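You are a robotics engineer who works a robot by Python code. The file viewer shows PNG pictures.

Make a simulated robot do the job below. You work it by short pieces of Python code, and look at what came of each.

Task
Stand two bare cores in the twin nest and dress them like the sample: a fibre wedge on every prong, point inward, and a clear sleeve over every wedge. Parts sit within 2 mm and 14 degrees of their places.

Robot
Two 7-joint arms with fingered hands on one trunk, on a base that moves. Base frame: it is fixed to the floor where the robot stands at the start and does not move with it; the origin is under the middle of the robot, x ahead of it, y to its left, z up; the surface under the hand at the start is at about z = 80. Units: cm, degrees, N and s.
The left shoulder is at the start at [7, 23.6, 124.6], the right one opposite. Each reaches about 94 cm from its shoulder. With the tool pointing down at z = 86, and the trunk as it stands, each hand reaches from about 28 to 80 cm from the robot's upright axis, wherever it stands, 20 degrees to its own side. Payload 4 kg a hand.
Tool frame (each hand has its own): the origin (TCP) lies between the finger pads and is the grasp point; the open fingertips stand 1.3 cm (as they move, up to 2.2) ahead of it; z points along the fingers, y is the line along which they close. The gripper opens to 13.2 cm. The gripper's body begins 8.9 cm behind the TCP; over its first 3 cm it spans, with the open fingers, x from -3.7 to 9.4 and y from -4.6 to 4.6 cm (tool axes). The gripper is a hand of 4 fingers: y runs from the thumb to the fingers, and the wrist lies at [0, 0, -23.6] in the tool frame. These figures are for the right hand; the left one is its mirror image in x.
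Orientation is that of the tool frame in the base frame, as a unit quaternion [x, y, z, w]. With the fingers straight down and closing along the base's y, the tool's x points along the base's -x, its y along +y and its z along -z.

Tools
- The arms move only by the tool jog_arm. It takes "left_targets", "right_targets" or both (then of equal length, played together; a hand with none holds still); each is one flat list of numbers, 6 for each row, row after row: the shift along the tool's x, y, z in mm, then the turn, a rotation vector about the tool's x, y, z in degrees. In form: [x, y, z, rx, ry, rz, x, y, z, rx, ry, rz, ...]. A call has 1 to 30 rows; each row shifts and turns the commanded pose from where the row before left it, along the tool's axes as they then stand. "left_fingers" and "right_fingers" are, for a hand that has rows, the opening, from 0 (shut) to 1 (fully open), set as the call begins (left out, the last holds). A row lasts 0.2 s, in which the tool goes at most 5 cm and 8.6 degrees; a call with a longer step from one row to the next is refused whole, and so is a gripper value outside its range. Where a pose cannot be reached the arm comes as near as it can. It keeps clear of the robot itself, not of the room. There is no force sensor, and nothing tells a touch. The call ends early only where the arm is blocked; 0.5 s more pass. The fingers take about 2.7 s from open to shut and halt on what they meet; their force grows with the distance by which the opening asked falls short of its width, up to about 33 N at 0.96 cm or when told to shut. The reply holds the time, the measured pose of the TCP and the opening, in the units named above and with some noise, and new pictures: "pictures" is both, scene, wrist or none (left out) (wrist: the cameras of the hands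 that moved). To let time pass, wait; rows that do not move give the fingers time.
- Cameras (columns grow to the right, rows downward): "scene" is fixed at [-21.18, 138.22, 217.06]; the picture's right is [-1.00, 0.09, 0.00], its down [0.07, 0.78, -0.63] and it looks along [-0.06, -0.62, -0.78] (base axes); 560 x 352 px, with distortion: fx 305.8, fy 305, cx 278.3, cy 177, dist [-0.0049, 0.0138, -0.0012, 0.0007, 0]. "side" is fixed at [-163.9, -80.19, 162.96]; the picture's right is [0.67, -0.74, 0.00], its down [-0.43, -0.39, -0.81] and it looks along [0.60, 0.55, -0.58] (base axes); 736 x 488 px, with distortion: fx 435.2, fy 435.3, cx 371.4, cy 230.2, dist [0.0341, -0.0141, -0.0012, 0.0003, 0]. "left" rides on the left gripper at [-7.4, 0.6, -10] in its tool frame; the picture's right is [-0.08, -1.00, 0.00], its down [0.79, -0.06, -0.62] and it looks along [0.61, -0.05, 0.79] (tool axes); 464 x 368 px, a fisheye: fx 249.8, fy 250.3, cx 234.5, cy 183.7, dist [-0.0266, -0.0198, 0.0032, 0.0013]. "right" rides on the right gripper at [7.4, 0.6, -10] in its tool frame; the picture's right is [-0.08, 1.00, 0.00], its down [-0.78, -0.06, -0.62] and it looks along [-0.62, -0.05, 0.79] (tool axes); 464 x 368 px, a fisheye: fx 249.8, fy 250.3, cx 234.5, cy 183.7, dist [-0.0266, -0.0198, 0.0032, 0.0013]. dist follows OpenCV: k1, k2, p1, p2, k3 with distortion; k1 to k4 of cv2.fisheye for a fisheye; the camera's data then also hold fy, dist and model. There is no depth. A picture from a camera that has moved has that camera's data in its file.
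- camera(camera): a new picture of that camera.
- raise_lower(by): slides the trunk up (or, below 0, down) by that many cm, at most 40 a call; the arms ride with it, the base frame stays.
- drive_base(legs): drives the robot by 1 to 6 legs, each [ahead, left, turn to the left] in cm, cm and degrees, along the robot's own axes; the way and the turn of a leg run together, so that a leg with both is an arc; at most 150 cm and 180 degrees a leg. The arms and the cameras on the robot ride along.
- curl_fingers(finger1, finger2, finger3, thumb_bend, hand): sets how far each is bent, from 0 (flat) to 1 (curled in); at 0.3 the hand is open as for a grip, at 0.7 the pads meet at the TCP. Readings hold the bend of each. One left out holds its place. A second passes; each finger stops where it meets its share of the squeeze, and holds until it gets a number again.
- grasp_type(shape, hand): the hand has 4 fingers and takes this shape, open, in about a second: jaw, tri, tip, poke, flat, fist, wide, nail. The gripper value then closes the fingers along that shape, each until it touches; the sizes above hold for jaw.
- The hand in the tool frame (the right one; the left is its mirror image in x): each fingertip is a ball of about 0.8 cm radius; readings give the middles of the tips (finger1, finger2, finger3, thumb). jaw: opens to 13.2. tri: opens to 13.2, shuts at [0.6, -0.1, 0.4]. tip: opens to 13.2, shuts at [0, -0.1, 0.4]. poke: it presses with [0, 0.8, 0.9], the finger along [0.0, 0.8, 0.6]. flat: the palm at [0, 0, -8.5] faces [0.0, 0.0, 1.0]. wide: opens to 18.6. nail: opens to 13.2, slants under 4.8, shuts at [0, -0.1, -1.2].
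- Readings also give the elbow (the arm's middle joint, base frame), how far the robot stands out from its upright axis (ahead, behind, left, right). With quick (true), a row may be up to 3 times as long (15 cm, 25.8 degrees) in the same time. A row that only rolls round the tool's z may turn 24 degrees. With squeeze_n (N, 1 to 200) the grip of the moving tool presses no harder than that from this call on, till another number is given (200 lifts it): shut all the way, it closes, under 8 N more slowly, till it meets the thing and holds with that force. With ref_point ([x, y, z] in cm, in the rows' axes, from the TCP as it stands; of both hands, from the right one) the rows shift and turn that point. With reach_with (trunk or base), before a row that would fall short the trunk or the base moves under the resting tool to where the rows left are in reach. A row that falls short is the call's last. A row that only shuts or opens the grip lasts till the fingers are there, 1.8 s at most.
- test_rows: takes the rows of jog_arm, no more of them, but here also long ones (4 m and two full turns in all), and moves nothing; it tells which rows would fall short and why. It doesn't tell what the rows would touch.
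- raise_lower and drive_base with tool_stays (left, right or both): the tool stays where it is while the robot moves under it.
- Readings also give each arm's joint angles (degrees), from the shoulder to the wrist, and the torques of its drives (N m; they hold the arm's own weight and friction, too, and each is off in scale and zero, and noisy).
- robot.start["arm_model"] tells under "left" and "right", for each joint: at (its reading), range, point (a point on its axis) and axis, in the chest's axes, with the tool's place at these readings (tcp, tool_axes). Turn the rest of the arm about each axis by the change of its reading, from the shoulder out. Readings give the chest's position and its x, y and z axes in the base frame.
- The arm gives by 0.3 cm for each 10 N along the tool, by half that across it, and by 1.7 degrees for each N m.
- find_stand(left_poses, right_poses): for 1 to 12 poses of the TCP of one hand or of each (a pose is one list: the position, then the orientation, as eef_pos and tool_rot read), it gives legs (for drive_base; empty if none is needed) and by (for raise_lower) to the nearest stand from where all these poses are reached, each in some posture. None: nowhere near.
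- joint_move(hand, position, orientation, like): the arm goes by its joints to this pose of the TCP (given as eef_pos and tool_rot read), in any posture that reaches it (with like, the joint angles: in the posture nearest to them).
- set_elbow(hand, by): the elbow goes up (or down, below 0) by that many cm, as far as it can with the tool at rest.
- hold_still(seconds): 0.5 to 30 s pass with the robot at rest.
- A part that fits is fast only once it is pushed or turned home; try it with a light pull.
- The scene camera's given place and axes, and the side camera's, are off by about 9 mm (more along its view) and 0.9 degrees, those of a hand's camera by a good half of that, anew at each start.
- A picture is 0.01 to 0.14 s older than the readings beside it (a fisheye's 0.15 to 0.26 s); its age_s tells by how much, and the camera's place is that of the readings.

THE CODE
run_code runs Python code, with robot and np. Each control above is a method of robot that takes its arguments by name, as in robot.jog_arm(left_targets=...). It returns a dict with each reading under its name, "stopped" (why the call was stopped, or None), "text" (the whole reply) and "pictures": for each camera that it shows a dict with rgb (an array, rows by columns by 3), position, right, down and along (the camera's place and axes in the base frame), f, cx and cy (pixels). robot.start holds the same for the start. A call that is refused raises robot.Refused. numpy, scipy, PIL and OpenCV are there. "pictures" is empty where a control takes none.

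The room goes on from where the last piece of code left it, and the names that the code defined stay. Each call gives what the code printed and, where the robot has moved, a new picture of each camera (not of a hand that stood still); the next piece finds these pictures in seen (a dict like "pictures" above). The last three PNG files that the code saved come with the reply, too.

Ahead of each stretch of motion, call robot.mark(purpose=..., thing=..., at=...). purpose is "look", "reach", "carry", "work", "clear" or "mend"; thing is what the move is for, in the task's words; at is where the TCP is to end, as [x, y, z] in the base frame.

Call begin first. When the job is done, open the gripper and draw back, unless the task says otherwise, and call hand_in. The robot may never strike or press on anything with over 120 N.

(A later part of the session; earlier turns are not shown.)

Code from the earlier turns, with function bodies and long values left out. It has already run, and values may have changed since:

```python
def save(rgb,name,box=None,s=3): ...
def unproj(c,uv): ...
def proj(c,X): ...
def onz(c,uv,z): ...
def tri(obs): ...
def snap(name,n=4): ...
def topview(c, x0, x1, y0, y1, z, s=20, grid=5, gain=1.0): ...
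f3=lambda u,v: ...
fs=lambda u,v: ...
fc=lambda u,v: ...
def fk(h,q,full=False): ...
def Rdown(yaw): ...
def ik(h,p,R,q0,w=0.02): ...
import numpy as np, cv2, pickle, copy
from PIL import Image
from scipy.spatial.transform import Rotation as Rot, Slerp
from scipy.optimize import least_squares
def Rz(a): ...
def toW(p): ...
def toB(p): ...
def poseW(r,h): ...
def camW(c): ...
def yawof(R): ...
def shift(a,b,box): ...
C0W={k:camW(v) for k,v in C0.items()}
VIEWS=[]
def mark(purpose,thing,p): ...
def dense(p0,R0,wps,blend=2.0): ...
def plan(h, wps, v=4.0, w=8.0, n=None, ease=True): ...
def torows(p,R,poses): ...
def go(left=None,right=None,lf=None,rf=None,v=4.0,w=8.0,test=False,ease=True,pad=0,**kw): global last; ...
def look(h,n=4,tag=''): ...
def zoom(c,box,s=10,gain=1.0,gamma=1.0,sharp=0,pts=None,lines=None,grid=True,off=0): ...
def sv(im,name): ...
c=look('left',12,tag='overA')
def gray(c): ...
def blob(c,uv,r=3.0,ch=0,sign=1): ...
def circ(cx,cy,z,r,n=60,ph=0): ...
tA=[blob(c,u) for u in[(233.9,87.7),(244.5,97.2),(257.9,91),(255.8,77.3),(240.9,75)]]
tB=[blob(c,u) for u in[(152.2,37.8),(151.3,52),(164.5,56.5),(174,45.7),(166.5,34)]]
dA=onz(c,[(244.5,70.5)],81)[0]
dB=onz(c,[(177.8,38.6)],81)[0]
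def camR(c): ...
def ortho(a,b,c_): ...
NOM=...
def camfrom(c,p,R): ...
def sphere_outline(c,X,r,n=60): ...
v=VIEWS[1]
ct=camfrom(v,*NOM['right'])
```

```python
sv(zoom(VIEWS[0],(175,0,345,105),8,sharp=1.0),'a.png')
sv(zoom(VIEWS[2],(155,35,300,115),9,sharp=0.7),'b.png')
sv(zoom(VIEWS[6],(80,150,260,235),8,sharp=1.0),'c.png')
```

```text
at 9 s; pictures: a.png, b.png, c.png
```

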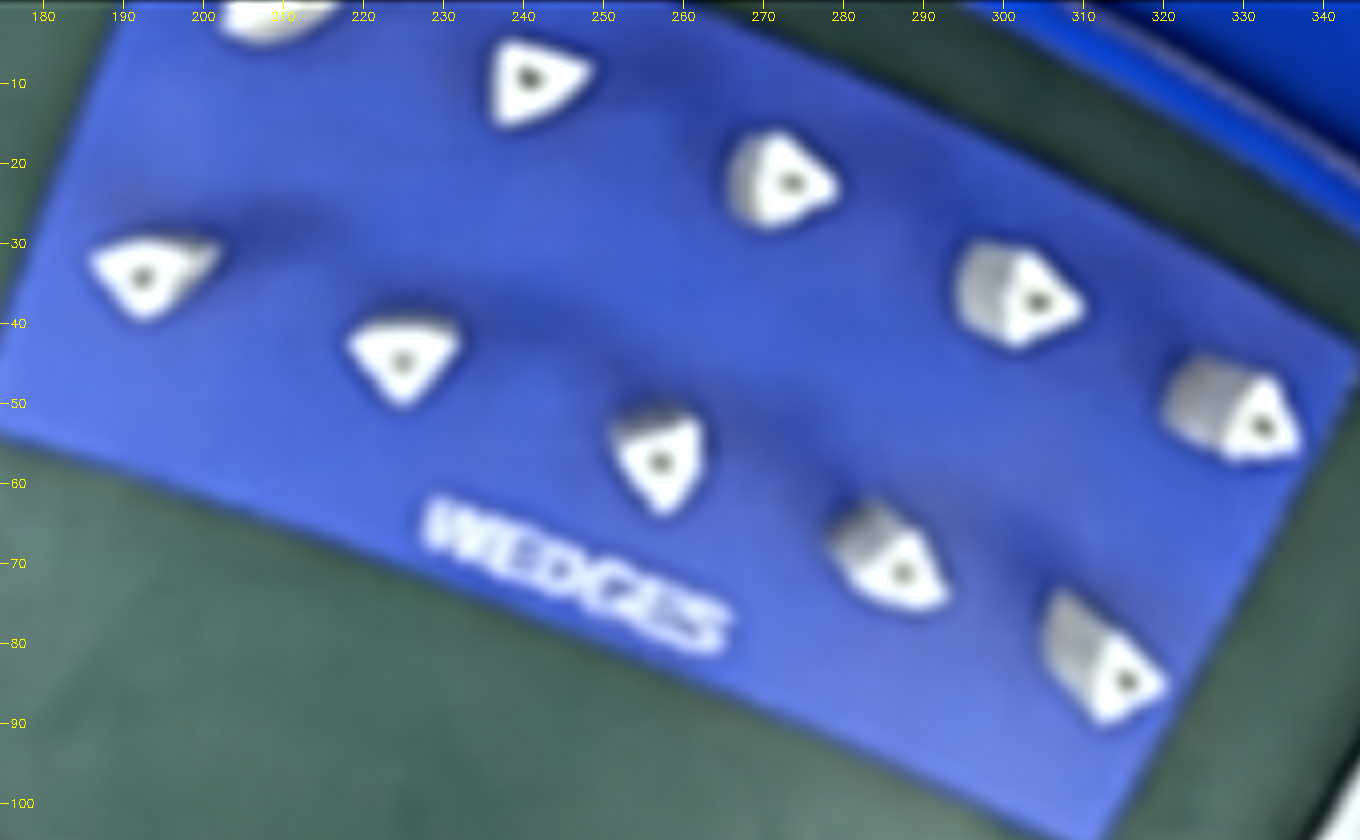

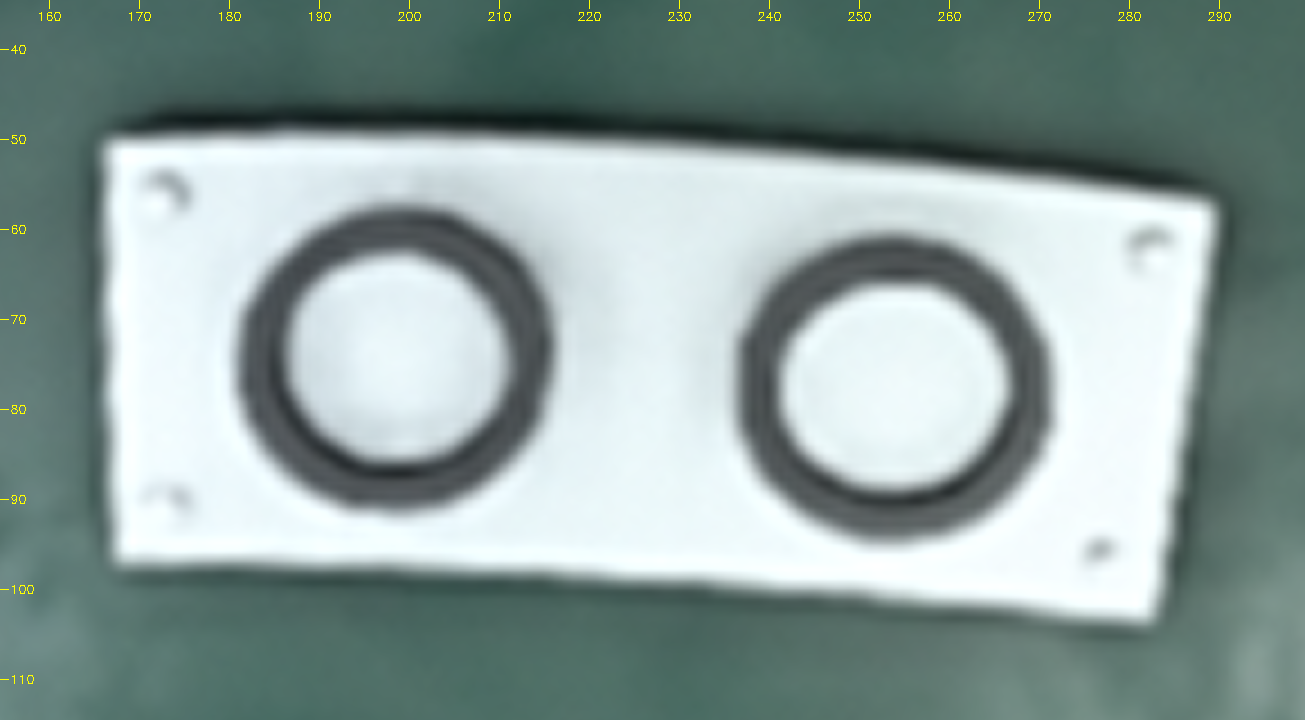

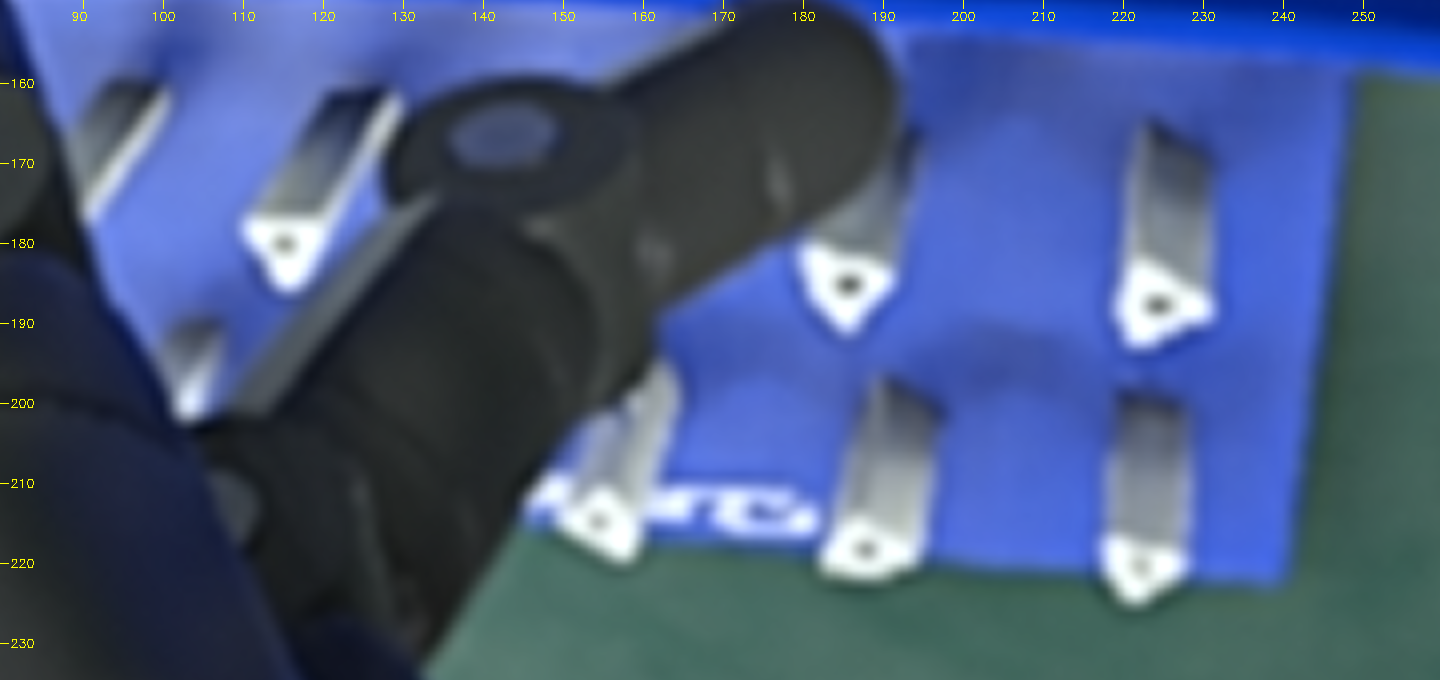

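```python
lib3=r'''
from scipy.ndimage import map_coordinates
TH={}; PR={}; OBS={}
def par(n,v,s):
    TH[n]=np.array(v,float).ravel().copy(); PR[n]=(TH[n].copy(),np.ones(len(TH[n]))*np.array(s,float))
def rv(d): return cv2.Rodrigues(np.radians(np.asarray(d,float)))[0]
def tool0(v):
    if 'tool0' not in v:
        pn,Rn=NOM[v['hand']]; R=camR(v)@Rn.T; v['tool0']=(v['position']-R@pn,R)
    return v['tool0']
def toolof(v,T=None):
    T=T or TH; p,R=tool0(v); d=T.get('v%d'%v['id'],np.zeros(6))
    return p+d[:3],rv(d[3:])@R
def mount(h,T=None):
    T=T or TH; pn,Rn=NOM[h]; m=T['m'+h]; return pn+m[:3],rv(m[3:])@Rn
def camT(v,T=None): return camfrom(v,*mount(v['hand'],T))
def camof(v,T=None):
    p,R=toolof(v,T); pm,Rm=mount(v['hand'],T); return camfrom(v,p+R@pm,R@Rm)
def addview(v,sp=0.07,sr=0.12): par('v%d'%v['id'],np.zeros(6),[sp]*3+[sr]*3)
def addobs(key,v,names,fn,uv,nrm=None,sig=0.3,frame='W'):
    if len(uv)==0: OBS.pop((v['id'],key),None); return
    OBS[(v['id'],key)]=dict(v=v,names=list(names)+['m'+v['hand']]+(['v%d'%v['id']] if frame=='W' else []),fn=fn,uv=np.asarray(uv,float).reshape(-1,2),n=nrm,sig=sig,frame=frame)
def resid(o,T):
    if 'raw' in o: return o['raw'](T)
    c=camof(o['v'],T) if o['frame']=='W' else camT(o['v'],T)
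    d=proj(c,o['fn'](T,c))-o['uv']
    return (d.ravel() if o['n'] is None else (d*o['n']).sum(1))
def solve(free=None,keys=None,it=5,verbose=False):
    keys=[k for k in (keys or OBS) if k in OBS]
    if free is None: free=sorted({n for k in keys for n in OBS[k]['names']})
    keys=[k for k in keys if set(OBS[k]['names'])&set(free)]
    ix={}; N=0
    for n in free: ix[n]=np.arange(N,N+len(TH[n])); N+=len(TH[n])
    for _ in range(it):
        H=np.zeros((N,N)); g=np.zeros(N)
        for n in free:
            w=1/PR[n][1]**2; H[ix[n],ix[n]]+=w; g[ix[n]]+=w*(TH[n]-PR[n][0])
        for k in keys:
            o=OBS[k]; r0=resid(o,TH); J=[]; I=[]
            for n in o['names']:
                if n not in ix: continue
                for j in range(len(TH[n])):
                    TH[n][j]+=1e-4; J.append((resid(o,TH)-r0)/1e-4); TH[n][j]-=1e-4; I.append(ix[n][j])
            J=np.array(J).T; w=1/o['sig']**2/(1+(r0/(1.5*o['sig']))**2)
            H[np.ix_(I,I)]+=J.T@(J*w[:,None]); g[I]+=J.T@(w*r0)
        d=-np.linalg.solve(H,g)
        for n in free: TH[n]+=d[ix[n]]
        if np.abs(d).max()<2e-3: break
    sd=np.sqrt(np.diag(np.linalg.inv(H)))
    SD.update({n:sd[ix[n]] for n in free})
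    if verbose:
        for k in keys: r0=resid(OBS[k],TH); print(k,len(r0),'med %.2f rms %.2f'%(np.median(np.abs(r0)),np.sqrt((r0**2).mean())))
SD={}
def chan(v,w):
    w=np.asarray(w,np.float32); return v['rgbf']@w
def findedge(im,uv,n,rng=2.5,pol=0,ming=6,half=0.7):
    s=np.arange(-rng-1,rng+1.01,0.125); t=np.stack([-n[:,1],n[:,0]],1); pr=0
    for a in(-half,0,half):
        q=uv[:,None]+n[:,None]*s[None,:,None]+a*t[:,None]
        pr=pr+map_coordinates(im,[q[...,1],q[...,0]],order=3,mode='nearest',prefilter=False)/3
    g=(pr[:,8:]-pr[:,:-8]); sg=s[4:-4]
    g=np.abs(g) if np.isscalar(pol) and pol==0 else g*np.reshape(pol,(-1,1))
    k=g.argmax(1); ok=(k>1)&(k<len(sg)-2); k=np.clip(k,2,len(sg)-3); i=np.arange(len(k))
    a,b,c_=g[i,k-2],g[i,k],g[i,k+2]; off=sg[k]+0.25*0.5*(a-c_)/np.minimum(a-2*b+c_,-1e-6)
    ok&=(b>ming)&(uv[:,0]>3)&(uv[:,0]<im.shape[1]-4)&(uv[:,1]>3)&(uv[:,1]<im.shape[0]-4)&(np.hypot(uv[:,0]-234.5,uv[:,1]-183.7)<258)
    return uv+n*off[:,None],ok,b
def edgeobs(key,v,names,fn,w=(1/3,1/3,1/3),pol=0,rng=2.5,ming=6,sig=0.4,frame='W',sel=None,mask=True):
    # fn(T,c)->(X,tangent,outward); pol=+1: brighter outward
    c=camof(v) if frame=='W' else camT(v)
    X,Tg,Ou=fn(TH,c); uv=proj(c,X); t=proj(c,X+0.01*Tg)-uv; t/=np.linalg.norm(t,axis=1,keepdims=True)+1e-12
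    n=np.stack([-t[:,1],t[:,0]],1); n*=np.sign(((proj(c,X+0.01*Ou)-uv)*n).sum(1))[:,None]
    q,ok,b=findedge(chan(v,w),uv,n,rng,pol,ming)
    if sel is not None: ok&=sel(X,uv,c) if callable(sel) else sel
    if mask:
        m=handmask(v); ii=np.clip(np.round(uv).astype(int),0,[463,367]); ok&=~m[ii[:,1],ii[:,0]]
    addobs(key,v,names,lambda T,c,ok=ok:fn(T,c)[0][ok],q[ok],n[ok],sig,frame)
    return ok.sum()
def handmask(v):
    if 'hm' in v: return v['hm']
    c=camT(v); m=np.zeros((368,464),np.uint8); ft=np.array(v['read'][v['hand']+'_fingertips']); 
    for i,f in enumerate(ft):
        sg=1 if i<3 else -1; y=abs(f[1])
        base=np.array([f[0],sg*3.0,-9.5]); 
        mid=np.array([f[0],sg*(4.2+0.33*y),-3.4-0.0*y]); dip=np.array([f[0],sg*(y+max(0.6,2.5-0.2*y)*(y<9)),f[2]-1.3])
        for a,b,r0,r1 in((f,dip,0.95,1.1),(dip,mid,1.1,1.35),(mid,base,1.35,1.5)):
            for u in np.linspace(0,1,7):
                cv2.fillConvexPoly(m,np.round(sphere_outline(c,a+(b-a)*u,r0+(r1-r0)*u,16)).astype(np.int32),1)
    m[325:]=1; v['hm']=m>0; return v['hm']
def rectfn(n,k=12):
    def fn(T,c):
        x,y,z,a,b,yaw=T[n][:6]; R=Rz(yaw); X=[];Tg=[];Ou=[]
        for o,t,h,l in(((1,0),(0,1),a,b),((-1,0),(0,1),a,b),((0,1),(1,0),b,a),((0,-1),(1,0),b,a)):
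            o=R@np.r_[o,0]; t=R@np.r_[t,0]; u=np.linspace(-l+.7,l-.7,k)
            X.append(np.array([x,y,z])+o*h+np.outer(u,t)); Tg.append(np.tile(t,(k,1))); Ou.append(np.tile(o,(k,1)))
        return np.vstack(X),np.vstack(Tg),np.vstack(Ou)
    return fn
def far(fn,m=0.0):
    def sel(X,uv,c):
        Ou=fn(TH,c)[2]; d=X-c['position']; d/=np.linalg.norm(d,axis=1,keepdims=True); return (d*Ou).sum(1)>m
    return sel
def ringfn(n,inner,k=24):
    a=np.linspace(0,2*np.pi,k,endpoint=False); e=np.stack([np.cos(a),np.sin(a),0*a],1); t=np.stack([-np.sin(a),np.cos(a),0*a],1)
    def fn(T,c):
        ri,ro,h,ri2=T['ring']; z=T['plate'][2]; ctr=np.r_[T[n],z]; Ou=-e if inner else e
        Xt=ctr+e*(ri2 if inner else ro)+[0,0,h]; Xb=ctr+e*(ri if inner else ro)
        d=Xt-c['position']; Xp=c['position']+d*((z-c['position'][2])/d[:,2])[:,None]
        top=((Xp-Xb)*Ou).sum(1)>0
        return np.where(top[:,None],Xt,Xb),t,Ou
    return fn
def tipfn(f,i,a0,a1,k=12):
    an=np.radians(np.linspace(a0,a1,k))
    def fn(T,c):
        X=np.array(f)+T['fo'][3*(i==3):3*(i==3)+3]; r=T['fr'][int(i==3)]
        d=X-c['position']; D=np.linalg.norm(d); d=d/D
        a=c['right']-d*(c['right']@d); a/=np.linalg.norm(a); b=np.cross(d,a); s=r/D
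        e=np.outer(np.cos(an),a)+np.outer(np.sin(an),b)
        return X+r*(e*np.sqrt(1-s*s)-s*d),np.cross(d,e),e
    return fn
def staticobs(v,rng=2.5,mats=True):
    f=rectfn('plate'); edgeobs('plate',v,['plate'],f,pol=-1,rng=rng,ming=10,sel=far(f,-0.05))
    for n in('rL','rR'):
        for inner in(0,1): edgeobs(n+str(inner),v,[n,'ring','plate'],ringfn(n,inner),pol=1,rng=min(rng,3),ming=10)
    if mats:
        for n in('matW','matS'):
            f=rectfn(n); edgeobs(n,v,[n],f,w=(0,-0.5,1),pol=-1,rng=rng,ming=12,sel=far(f,-0.05))
def drawobs(v,box=(0,0,464,368),s=3,**kw):
    pts=[];ls=[]
    for k,o in OBS.items():
        if k[0]==v['id'] and 'raw' not in o:
            c=camof(v) if o['frame']=='W' else camT(v); q=proj(c,o['fn'](TH,c)); pts+=list(q)
            ls+=[(np.array([a,b]),(255,255,0)) for a,b in zip(q,o['uv'])]
    cs,_=cv2.findContours(handmask(v).astype(np.uint8),cv2.RETR_LIST,cv2.CHAIN_APPROX_SIMPLE)
    ls+=[(x[:,0].astype(float),(0,255,255)) for x in cs]
    return zoom(v,box,s,pts=pts or None,lines=ls,grid=s>5,**kw)
'''
exec(lib3)
par('mleft',np.zeros(6),[.3]*3+[.4]*3); par('mright',np.zeros(6),[.3]*3+[.4]*3)
par('plate',[0.1,-0.2,80.8,4.25,10,0],[1,1,1,.5,.5,1]); par('ring',[2.15,2.85,0.7,2.15],[.3,.3,.3,.3])
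par('rL',[0,4.4],1); par('rR',[0,-4.7],1)
par('matW',[1.3,26.8,80.6,6.6,12.9,0],[1,1,1,.5,.5,1]); par('matS',[1.3,-27.4,80.6,6.6,12.9,0],[1,1,1,.5,.5,1])
par('fo',np.zeros(6),0.04); par('fr',[0.8,0.85],0.08)
use=[VIEWS[i] for i in(0,1,2,3,6)]
for v in use: addview(v)
# wedge holes
H0={'w0':(315.3,84.7),'w1':(287.4,71),'w2':(257.1,57.2),'w3':(224.9,44.8),'w4':(192.3,34.3),'w5':(332.4,52.8),'w6':(304.3,37.3),'w7':(273.6,22.4),'w8':(240.8,9.3)}
H6={'w0':(222.1,220.3),'w1':(187.8,218.3),'w2':(154.3,214.7),'w5':(224.4,187.7),'w6':(185.5,185.1),'w8':(115.1,180)}
for k in H6: print(k,tri([(VIEWS[0],H0[k]),(VIEWS[6],H6[k])]))
par('wz',[84.8],1)
for k in H0: par(k,np.r_[onz(VIEWS[0],[H0[k]],84.8)[0][:2],0],[1,1,180])
par('w9',[4.8,37,0],[1,1,180])
def holeobs(k,v,uv,sig=0.25):
    addobs(k+'h',v,[k,'wz'],lambda T,c:np.array([np.r_[T[k][:2],T['wz']]]),[uv],None,sig)
for v,H in((VIEWS[0],H0),(VIEWS[6],H6)):
    for k,u in H.items(): holeobs(k,v,u)
# fingertip arcs
def fingerobs(v,lst,rng):
    ft=v['read'][v['hand']+'_fingertips']
    for i,a0,a1 in lst: edgeobs('f%d'%i,v,['fo','fr'],tipfn(ft[i],i,a0,a1),pol=1,rng=rng,ming=3,frame='T',mask=False,sig=0.8)
TH['mleft'][:3]=[0.15,0.22,0.1]; TH['mright'][:3]=[-0.3,0,0.2]
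for rng in(4,3,2):
    for v in use: staticobs(v,rng)
    for v in (VIEWS[0],VIEWS[2]): fingerobs(v,[(0,-100,10),(1,-70,10),(2,-70,10),(3,-190,-80)],rng)
    fingerobs(VIEWS[6],[(1,-90,50),(3,-210,-60)],rng)
    for v in (VIEWS[1],VIEWS[3]): fingerobs(v,[(0,-190,-80),(1,-190,-120),(2,-190,-110),(3,-110,10)],rng+1)
    solve()
for n in TH: print(n,TH[n],SD.get(n))
sv(drawobs(VIEWS[0]),'a.png'); sv(drawobs(VIEWS[6]),'b.png'); sv(drawobs(VIEWS[1],gain=1.5),'c.png')
```

```text
w0 [-0.841 17.451 84.568]
w1 [-0.871 22.376 84.574]
w2 [-0.803 27.352 84.489]
w5 [ 5.131 17.445 84.61 ]
w6 [ 5.117 22.394 84.556]
w8 [ 5.127 32.297 84.476]
mleft [ 0.073  0.23  -0.242 -0.233  0.011 -0.028] [0.043 0.04  0.046 0.088 0.139 0.102]
mright [-0.628 -0.168  0.53  -0.395 -0.551 -0.158] [0.044 0.046 0.043 0.121 0.158 0.102]
plate [ 0.093  0.198 81.077  4.223  9.956 -0.114] [0.076 0.058 0.08  0.015 0.022 0.149]
ring [2.046 2.862 0.747 2.071] [0.012 0.009 0.031 0.013]
rL [0.093 4.69 ] [0.074 0.054]
rR [ 0.087 -4.305] [0.073 0.057]
matW [ 1.127 27.688 80.628  6.719 12.973 -0.031] [0.09  0.065 0.104 0.02  0.035 0.125]
matS [  1.019 -27.318  80.582   6.737  12.996  -0.118] [0.089 0.08  0.096 0.02  0.04  0.12 ]
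fo [ 0.008 -0.031  0.011 -0.003  0.025 -0.016] [0.031 0.034 0.034 0.031 0.035 0.034]
fr [0.784 0.92 ] [0.017 0.022]
v0 [-0.032 -0.013  0.011 -0.044  0.052 -0.036] [0.058 0.055 0.059 0.08  0.102 0.073]
v1 [ 0.009  0.02   0.015 -0.075 -0.013  0.031] [0.059 0.056 0.055 0.093 0.105 0.092]
v2 [ 0.048 -0.008 -0.006 -0.03  -0.045 -0.068] [0.056 0.046 0.045 0.078 0.1   0.072]
v3 [-0.004 -0.007  0.016  0.031 -0.019  0.033] [0.065 0.067 0.065 0.096 0.107 0.089]
v6 [-0.009 -0.014 -0.037  0.064 -0.01  -0.023] [0.055 0.051 0.055 0.081 0.102 0.083]
wz [84.661] [0.086]
w0 [-1.075 17.745  0.   ] [  0.083   0.062 180.   ]
w1 [-1.121 22.686  0.   ] [  0.085   0.062 180.   ]
w2 [-1.023 27.682  0.   ] [  0.088   0.066 180.   ]
w3 [-1.024 32.678  0.   ] [  0.093   0.075 180.   ]
w4 [-1.039 37.669  0.   ] [  0.098   0.082 180.   ]
w5 [ 4.903 17.734  0.   ] [  0.076   0.06  180.   ]
w6 [ 4.9   22.708  0.   ] [  0.078   0.061 180.   ]
w7 [ 4.932 27.672  0.   ] [  0.089   0.07  180.   ]
w8 [ 4.924 32.641  0.   ] [  0.086   0.072 180.   ]
w9 [ 4.8 37.   0. ] None
at 9 s; pictures: a.png, b.png, c.png
```

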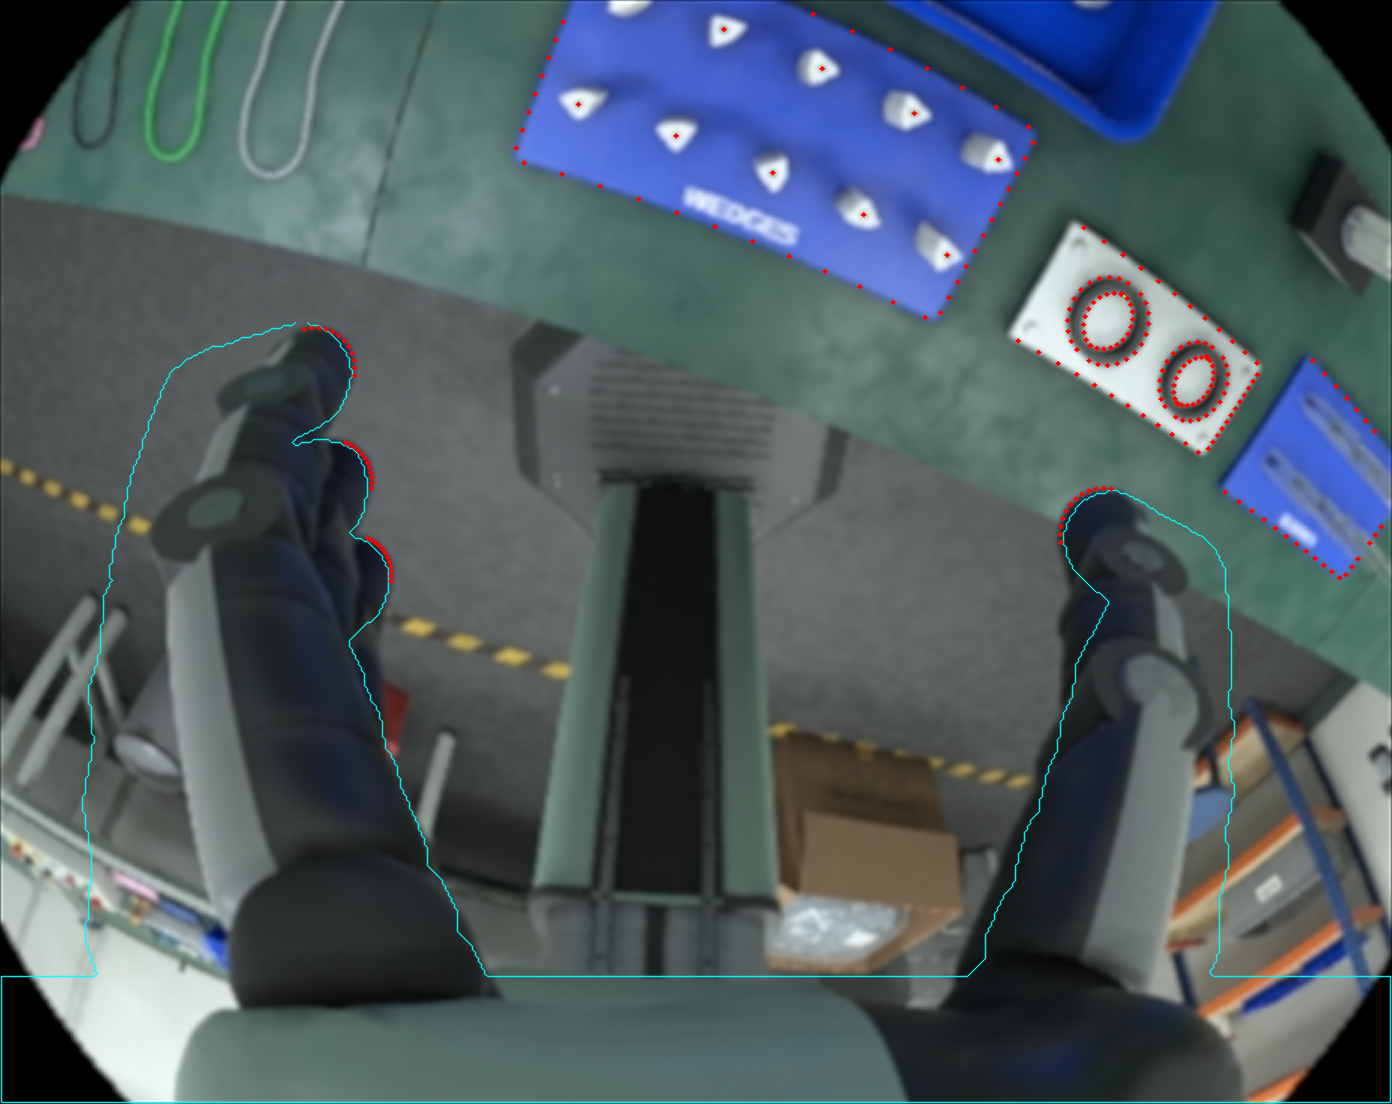

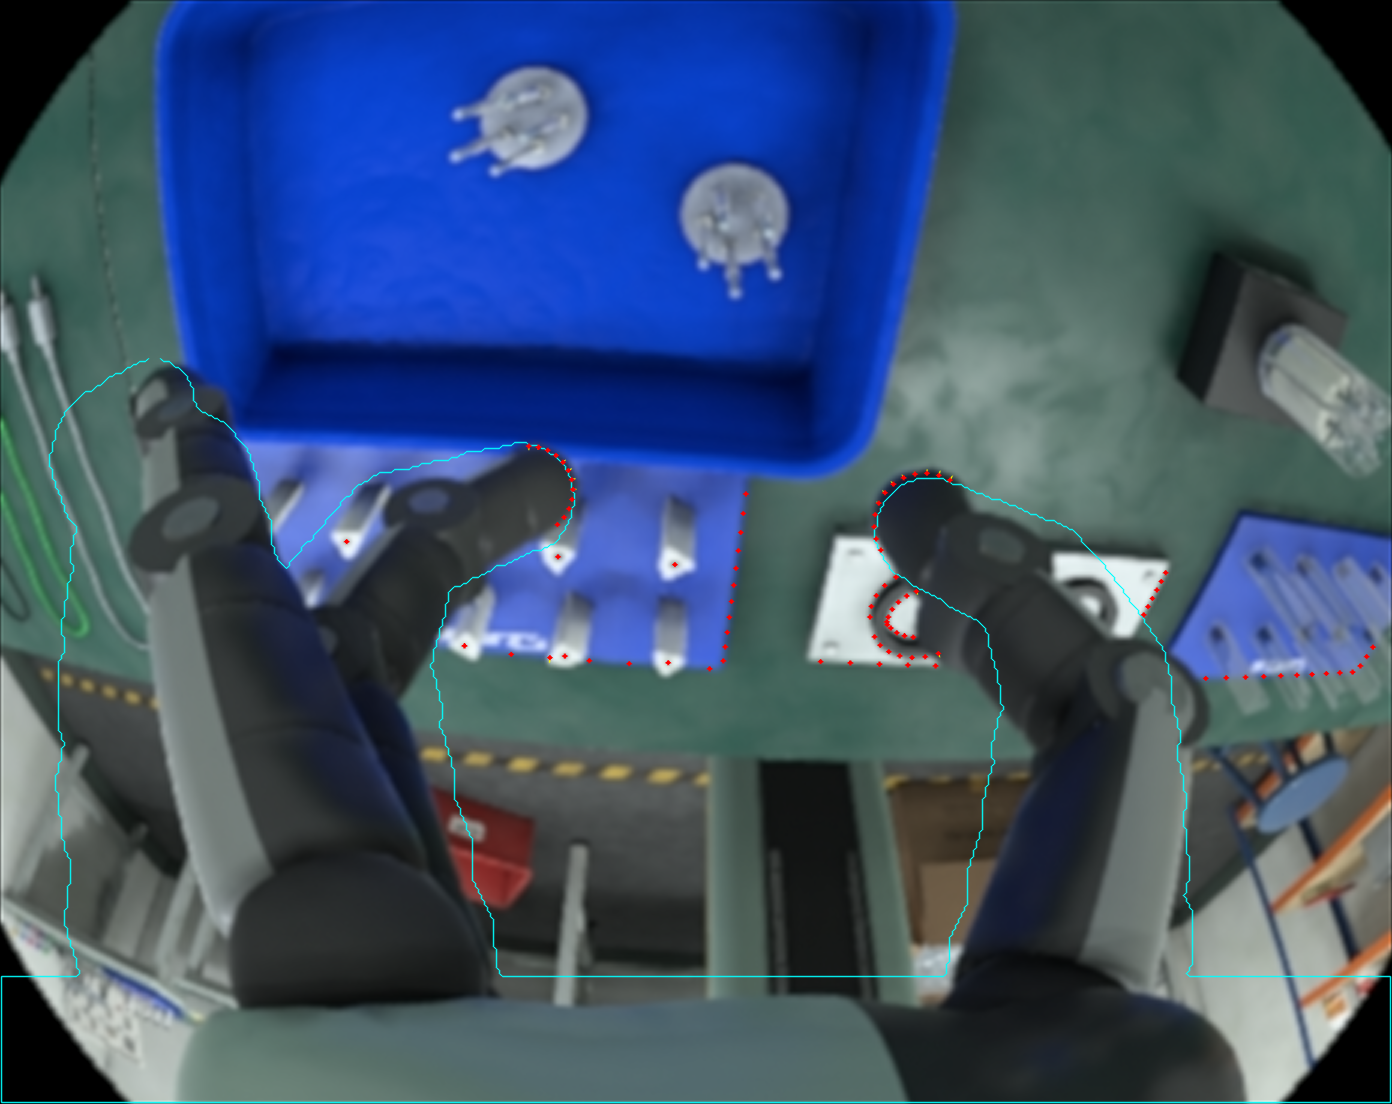

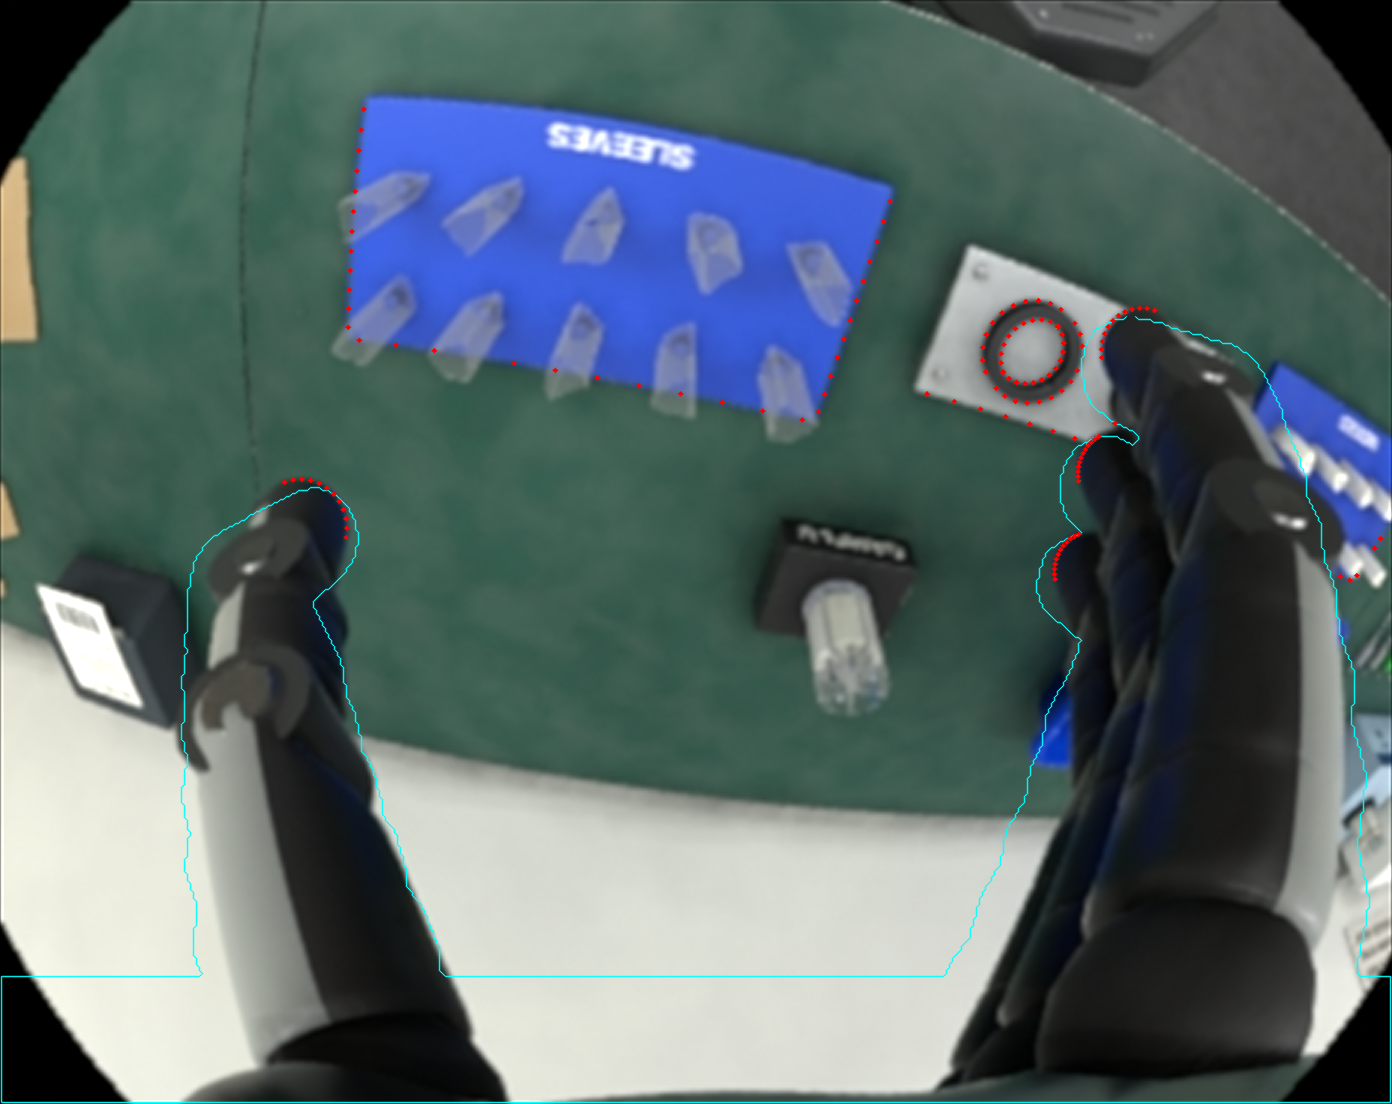

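```python
lib4=r'''
par('cg',[2.0,0.4,1.1,7.3],[.15,.2,.1,.5])   # disc radius, disc height, prong circle, tip height
def frameof(n,T):
    q=T[n]; return q[:3],rv([q[3],q[4],0])@Rz(q[5])
def tipsof(n,T=None):
    T=T or TH; p,R=frameof(n,T); a=np.radians(72*np.arange(5)); g=T['cg']
    return p+np.stack([g[2]*np.cos(a),g[2]*np.sin(a),np.full(5,g[3])],1)@R.T
def discfn(n,k=36,toponly=False):
    a=np.linspace(0,2*np.pi,k,endpoint=False); e0=np.stack([np.cos(a),np.sin(a),0*a],1); t0=np.stack([-np.sin(a),np.cos(a),0*a],1)
    def fn(T,c):
        p,R=frameof(n,T); e=e0@R.T; g=T['cg']; X=p+e*g[0]; top=(((X-c['position'])*e).sum(1)>0)|toponly
        return X+np.outer(top*g[1],R[:,2]),t0@R.T,e
    return fn
def tipobs(n,v,idx=range(5),frame='W',r=2.5,sig=0.3,init=None,lim=2.5):
    c=camof(v) if frame=='W' else camT(v); uv=proj(c,tipsof(n)) if init is None else np.array(init); I=[];Q=[]
    for i in idx:
        try: q=blob(v,peak(v,uv[i],lim),r)
        except Exception: continue
        if np.linalg.norm(q-uv[i])<lim+.5: I.append(i); Q.append(q)
    addobs(n+'t',v,[n,'cg'],lambda T,c:tipsof(n,T)[I],Q,None,sig,frame)
def peak(v,uv,lim,ch=0):
    im=cv2.GaussianBlur(v['rgbf'][...,ch],(0,0),0.8); R=int(np.ceil(lim)); x0,y0=np.round(uv).astype(int)
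    yy,xx=np.mgrid[y0-R:y0+R+1,x0-R:x0+R+1]; z=np.where(np.hypot(xx-uv[0],yy-uv[1])<=lim,im[yy,xx],-1); k=z.argmax()
    return np.array([xx.ravel()[k],yy.ravel()[k]],float)
def corelines(n,c):
    p,R=frameof(n,TH); g=TH['cg']; tp=tipsof(n)
    L=[proj(c,p+circ(0,0,z,g[0])@R.T) for z in(0,g[1])]
    L+=[proj(c,np.linspace(t,t-R[:,2]*(g[3]-g[1]),5)) for t in tp]
    return L
'''
exec(lib4)
par('cA',[18.8,16.4,80.3,0,0,33],[1,1,.15,.01,.01,30]); par('cB',[22.3,24,80.3,0,0,46],[1,1,.15,.01,.01,30])
v=VIEWS[6]
addobs('cAt',v,['cA','cg'],lambda T,c:tipsof('cA',T),[tA[i] for i in(4,0,1,2,3)],None,0.3)
addobs('cBt',v,['cB','cg'],lambda T,c:tipsof('cB',T),[(152.2,37.8),(151.3,52),(164.5,56.5),(174,45.7),(166.5,34)],None,0.3)
solve(['cA','cB'])
for rng in(4,2):
    for n in('cA','cB'): edgeobs(n+'d',v,[n,'cg'],discfn(n),w=(1,0,0),pol=-1,rng=rng,ming=15)
    solve()
for n in('cA','cB','cg'): print(n,TH[n],SD[n])
sv(zoom(v,(140,10,275,110),10,sharp=1,lines=corelines('cA',camof(v))+corelines('cB',camof(v))),'a.png')
a=TH['cA'][5]-36; gA=TH['cA'][:2]+Rz(a)[:2,:2]@[0.495,0.03]; print(a,gA)
mark('reach','bare core',np.r_[gA,86.8])
go(left=[(np.r_[gA,90.5],Rdown(a))],lf=0.27,v=3)
c=look('left',tag='preA'); save(c['rgb'],'l.png',s=3)
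```

```text
cA [18.642 16.426 80.318  0.    -0.    32.323] [0.078 0.063 0.121 0.01  0.01  0.723]
cB [22.266 24.285 80.276  0.001 -0.    49.783] [0.076 0.076 0.121 0.01  0.01  0.673]
cg [2.039 0.263 1.157 6.566] [0.018 0.134 0.012 0.093]
-3.6769495278123685 [19.138 16.424]
left t 10.6 at [19.24 16.54 90.41] yaw -3.6 err [ 0.11  0.12 -0.09] [0.23 0.03 0.1 ] grip 3.46 q [104.0, 16.2, -126.4, 67.1, -64.5, 24.5, -131.0]
at 11 s; pictures: scene, left, side, a.png, l.png
```

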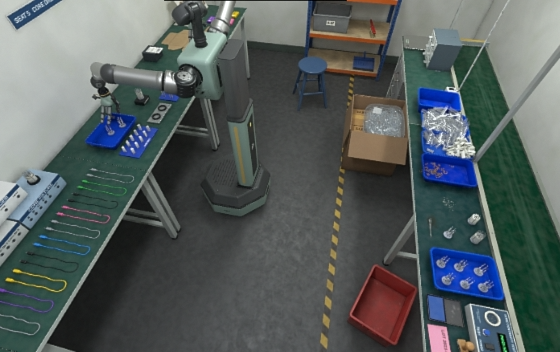

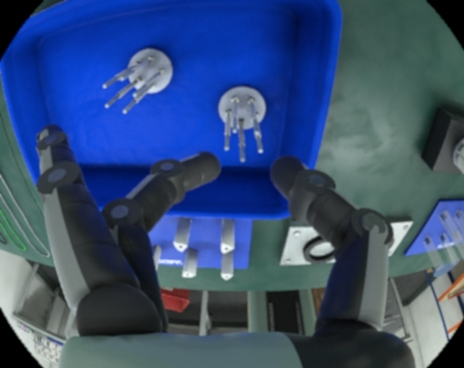

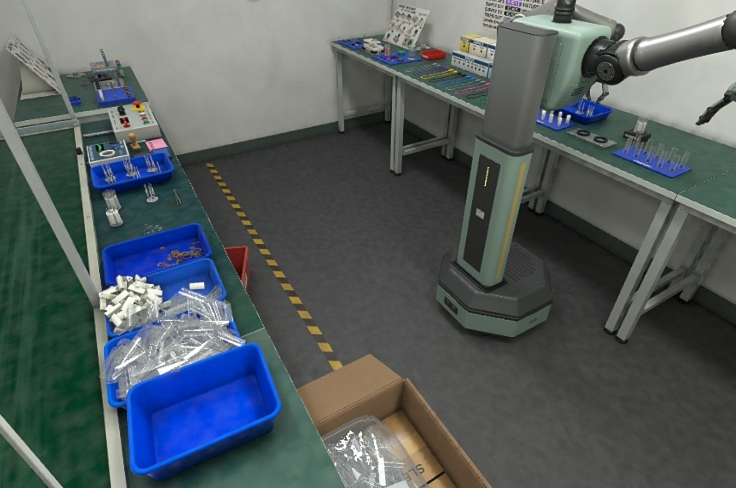

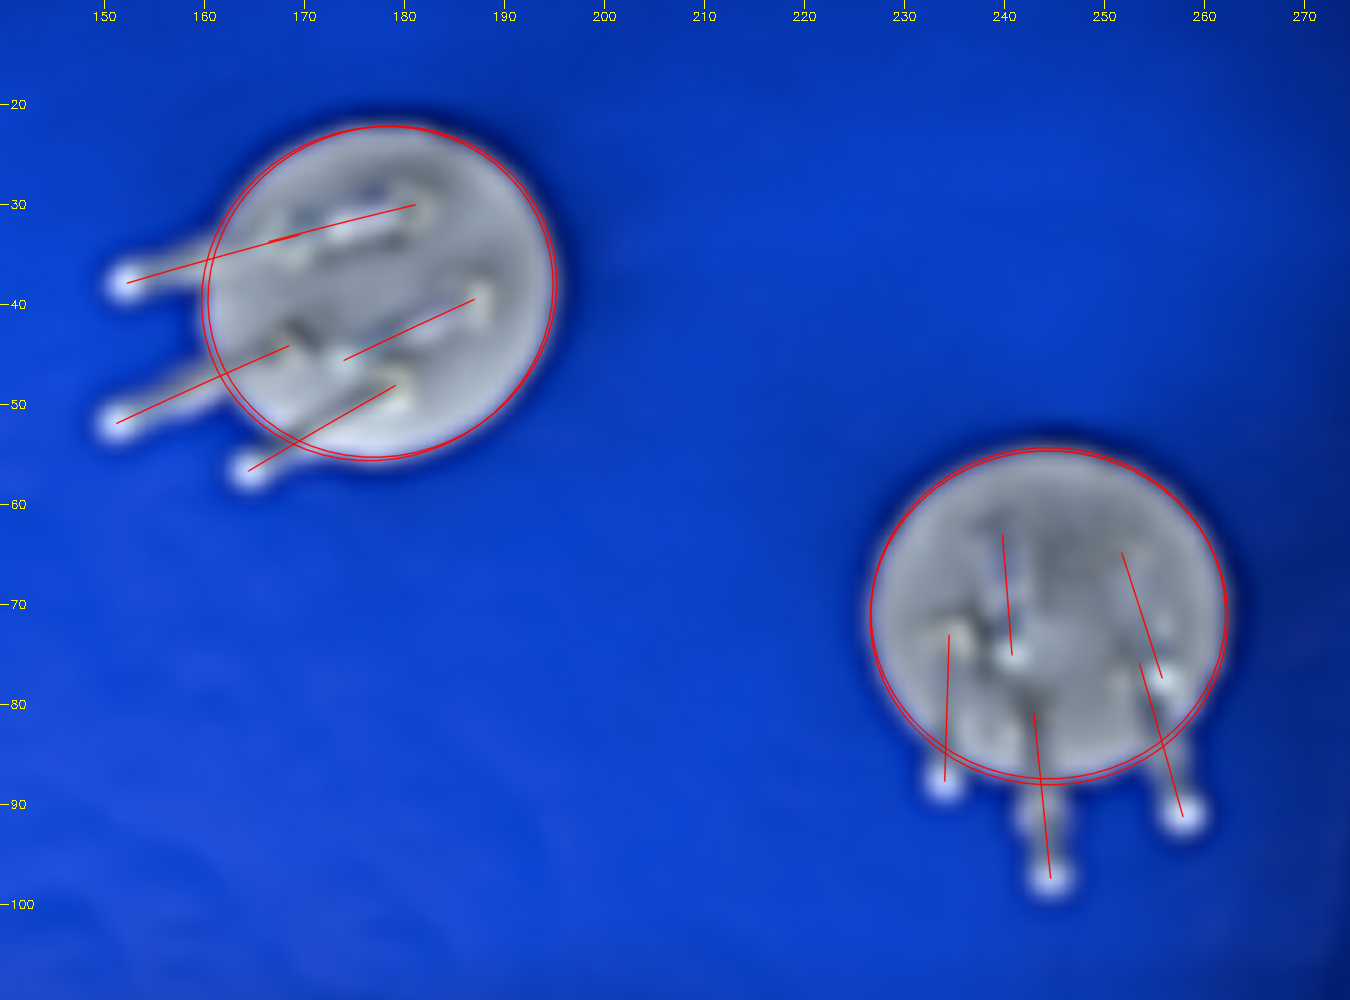

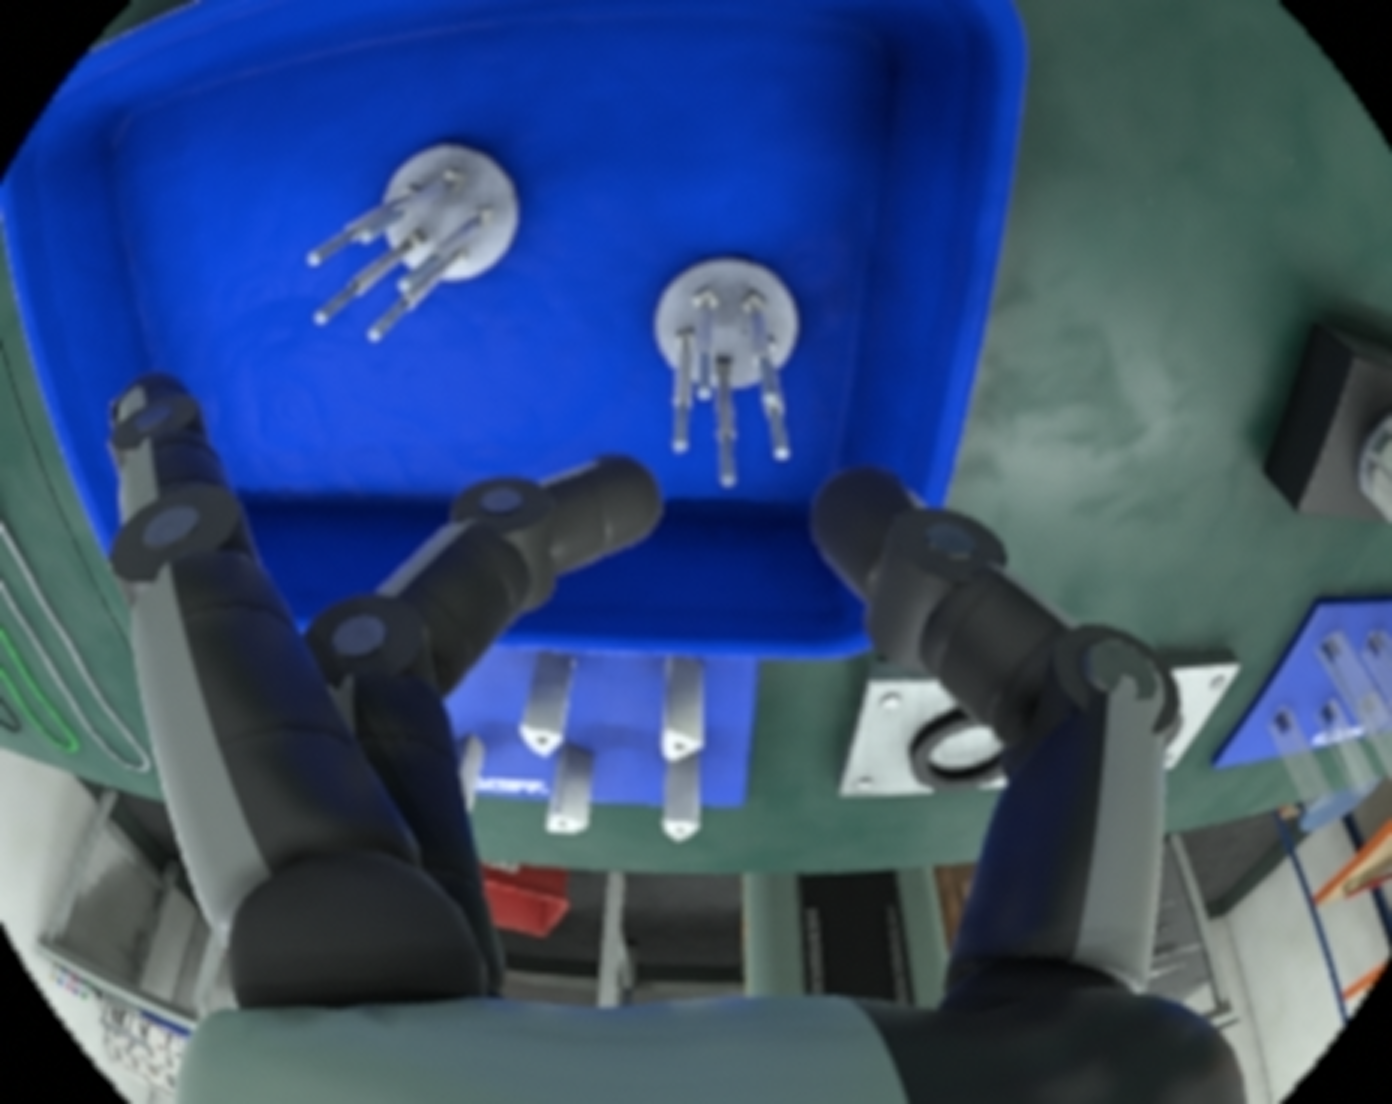

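```python
v=look('left',12,tag='preA'); addview(v); vA=v
staticobs(v,3); fingerobs(v,[(1,-90,50),(3,-210,-60)],2)
for n in('cA','cB'): edgeobs(n+'d',v,[n,'cg'],discfn(n),w=(1,0,0),pol=-1,rng=3,ming=15)
solve()
sv(zoom(v,(205,78,280,170),13,sharp=1.5),'a.png')
sv(zoom(v,(95,40,185,120),13,sharp=1.5,pts=proj(camof(v),tipsof('cB'))),'b.png')
print(proj(camof(v),tipsof('cA')))
for z in (84.5,85,85.5,86): print(z,onz(camof(v),[(230,218.5)],z),onz(camof(VIEWS[6]),[(230,157)],z),onz(camof(VIEWS[2]),[(100,32)],z))
```

```text
[[234.215 130.584]
 [226.059 148.075]
 [241.927 159.67 ]
 [260.039 150.644]
 [256.134 132.355]]
84.5 [[ 9.422 17.265 84.5  ]] [[ 9.364 17.305 84.5  ]] [[ 8.889 20.41  84.5  ]]
85 [[ 9.95  17.257 85.   ]] [[ 9.677 17.316 85.   ]] [[ 8.9   20.124 85.   ]]
85.5 [[10.478 17.25  85.5  ]] [[ 9.99  17.327 85.5  ]] [[ 8.911 19.838 85.5  ]]
86 [[11.006 17.243 86.   ]] [[10.303 17.337 86.   ]] [[ 8.921 19.552 86.   ]]
at 11 s; pictures: a.png, b.png
```

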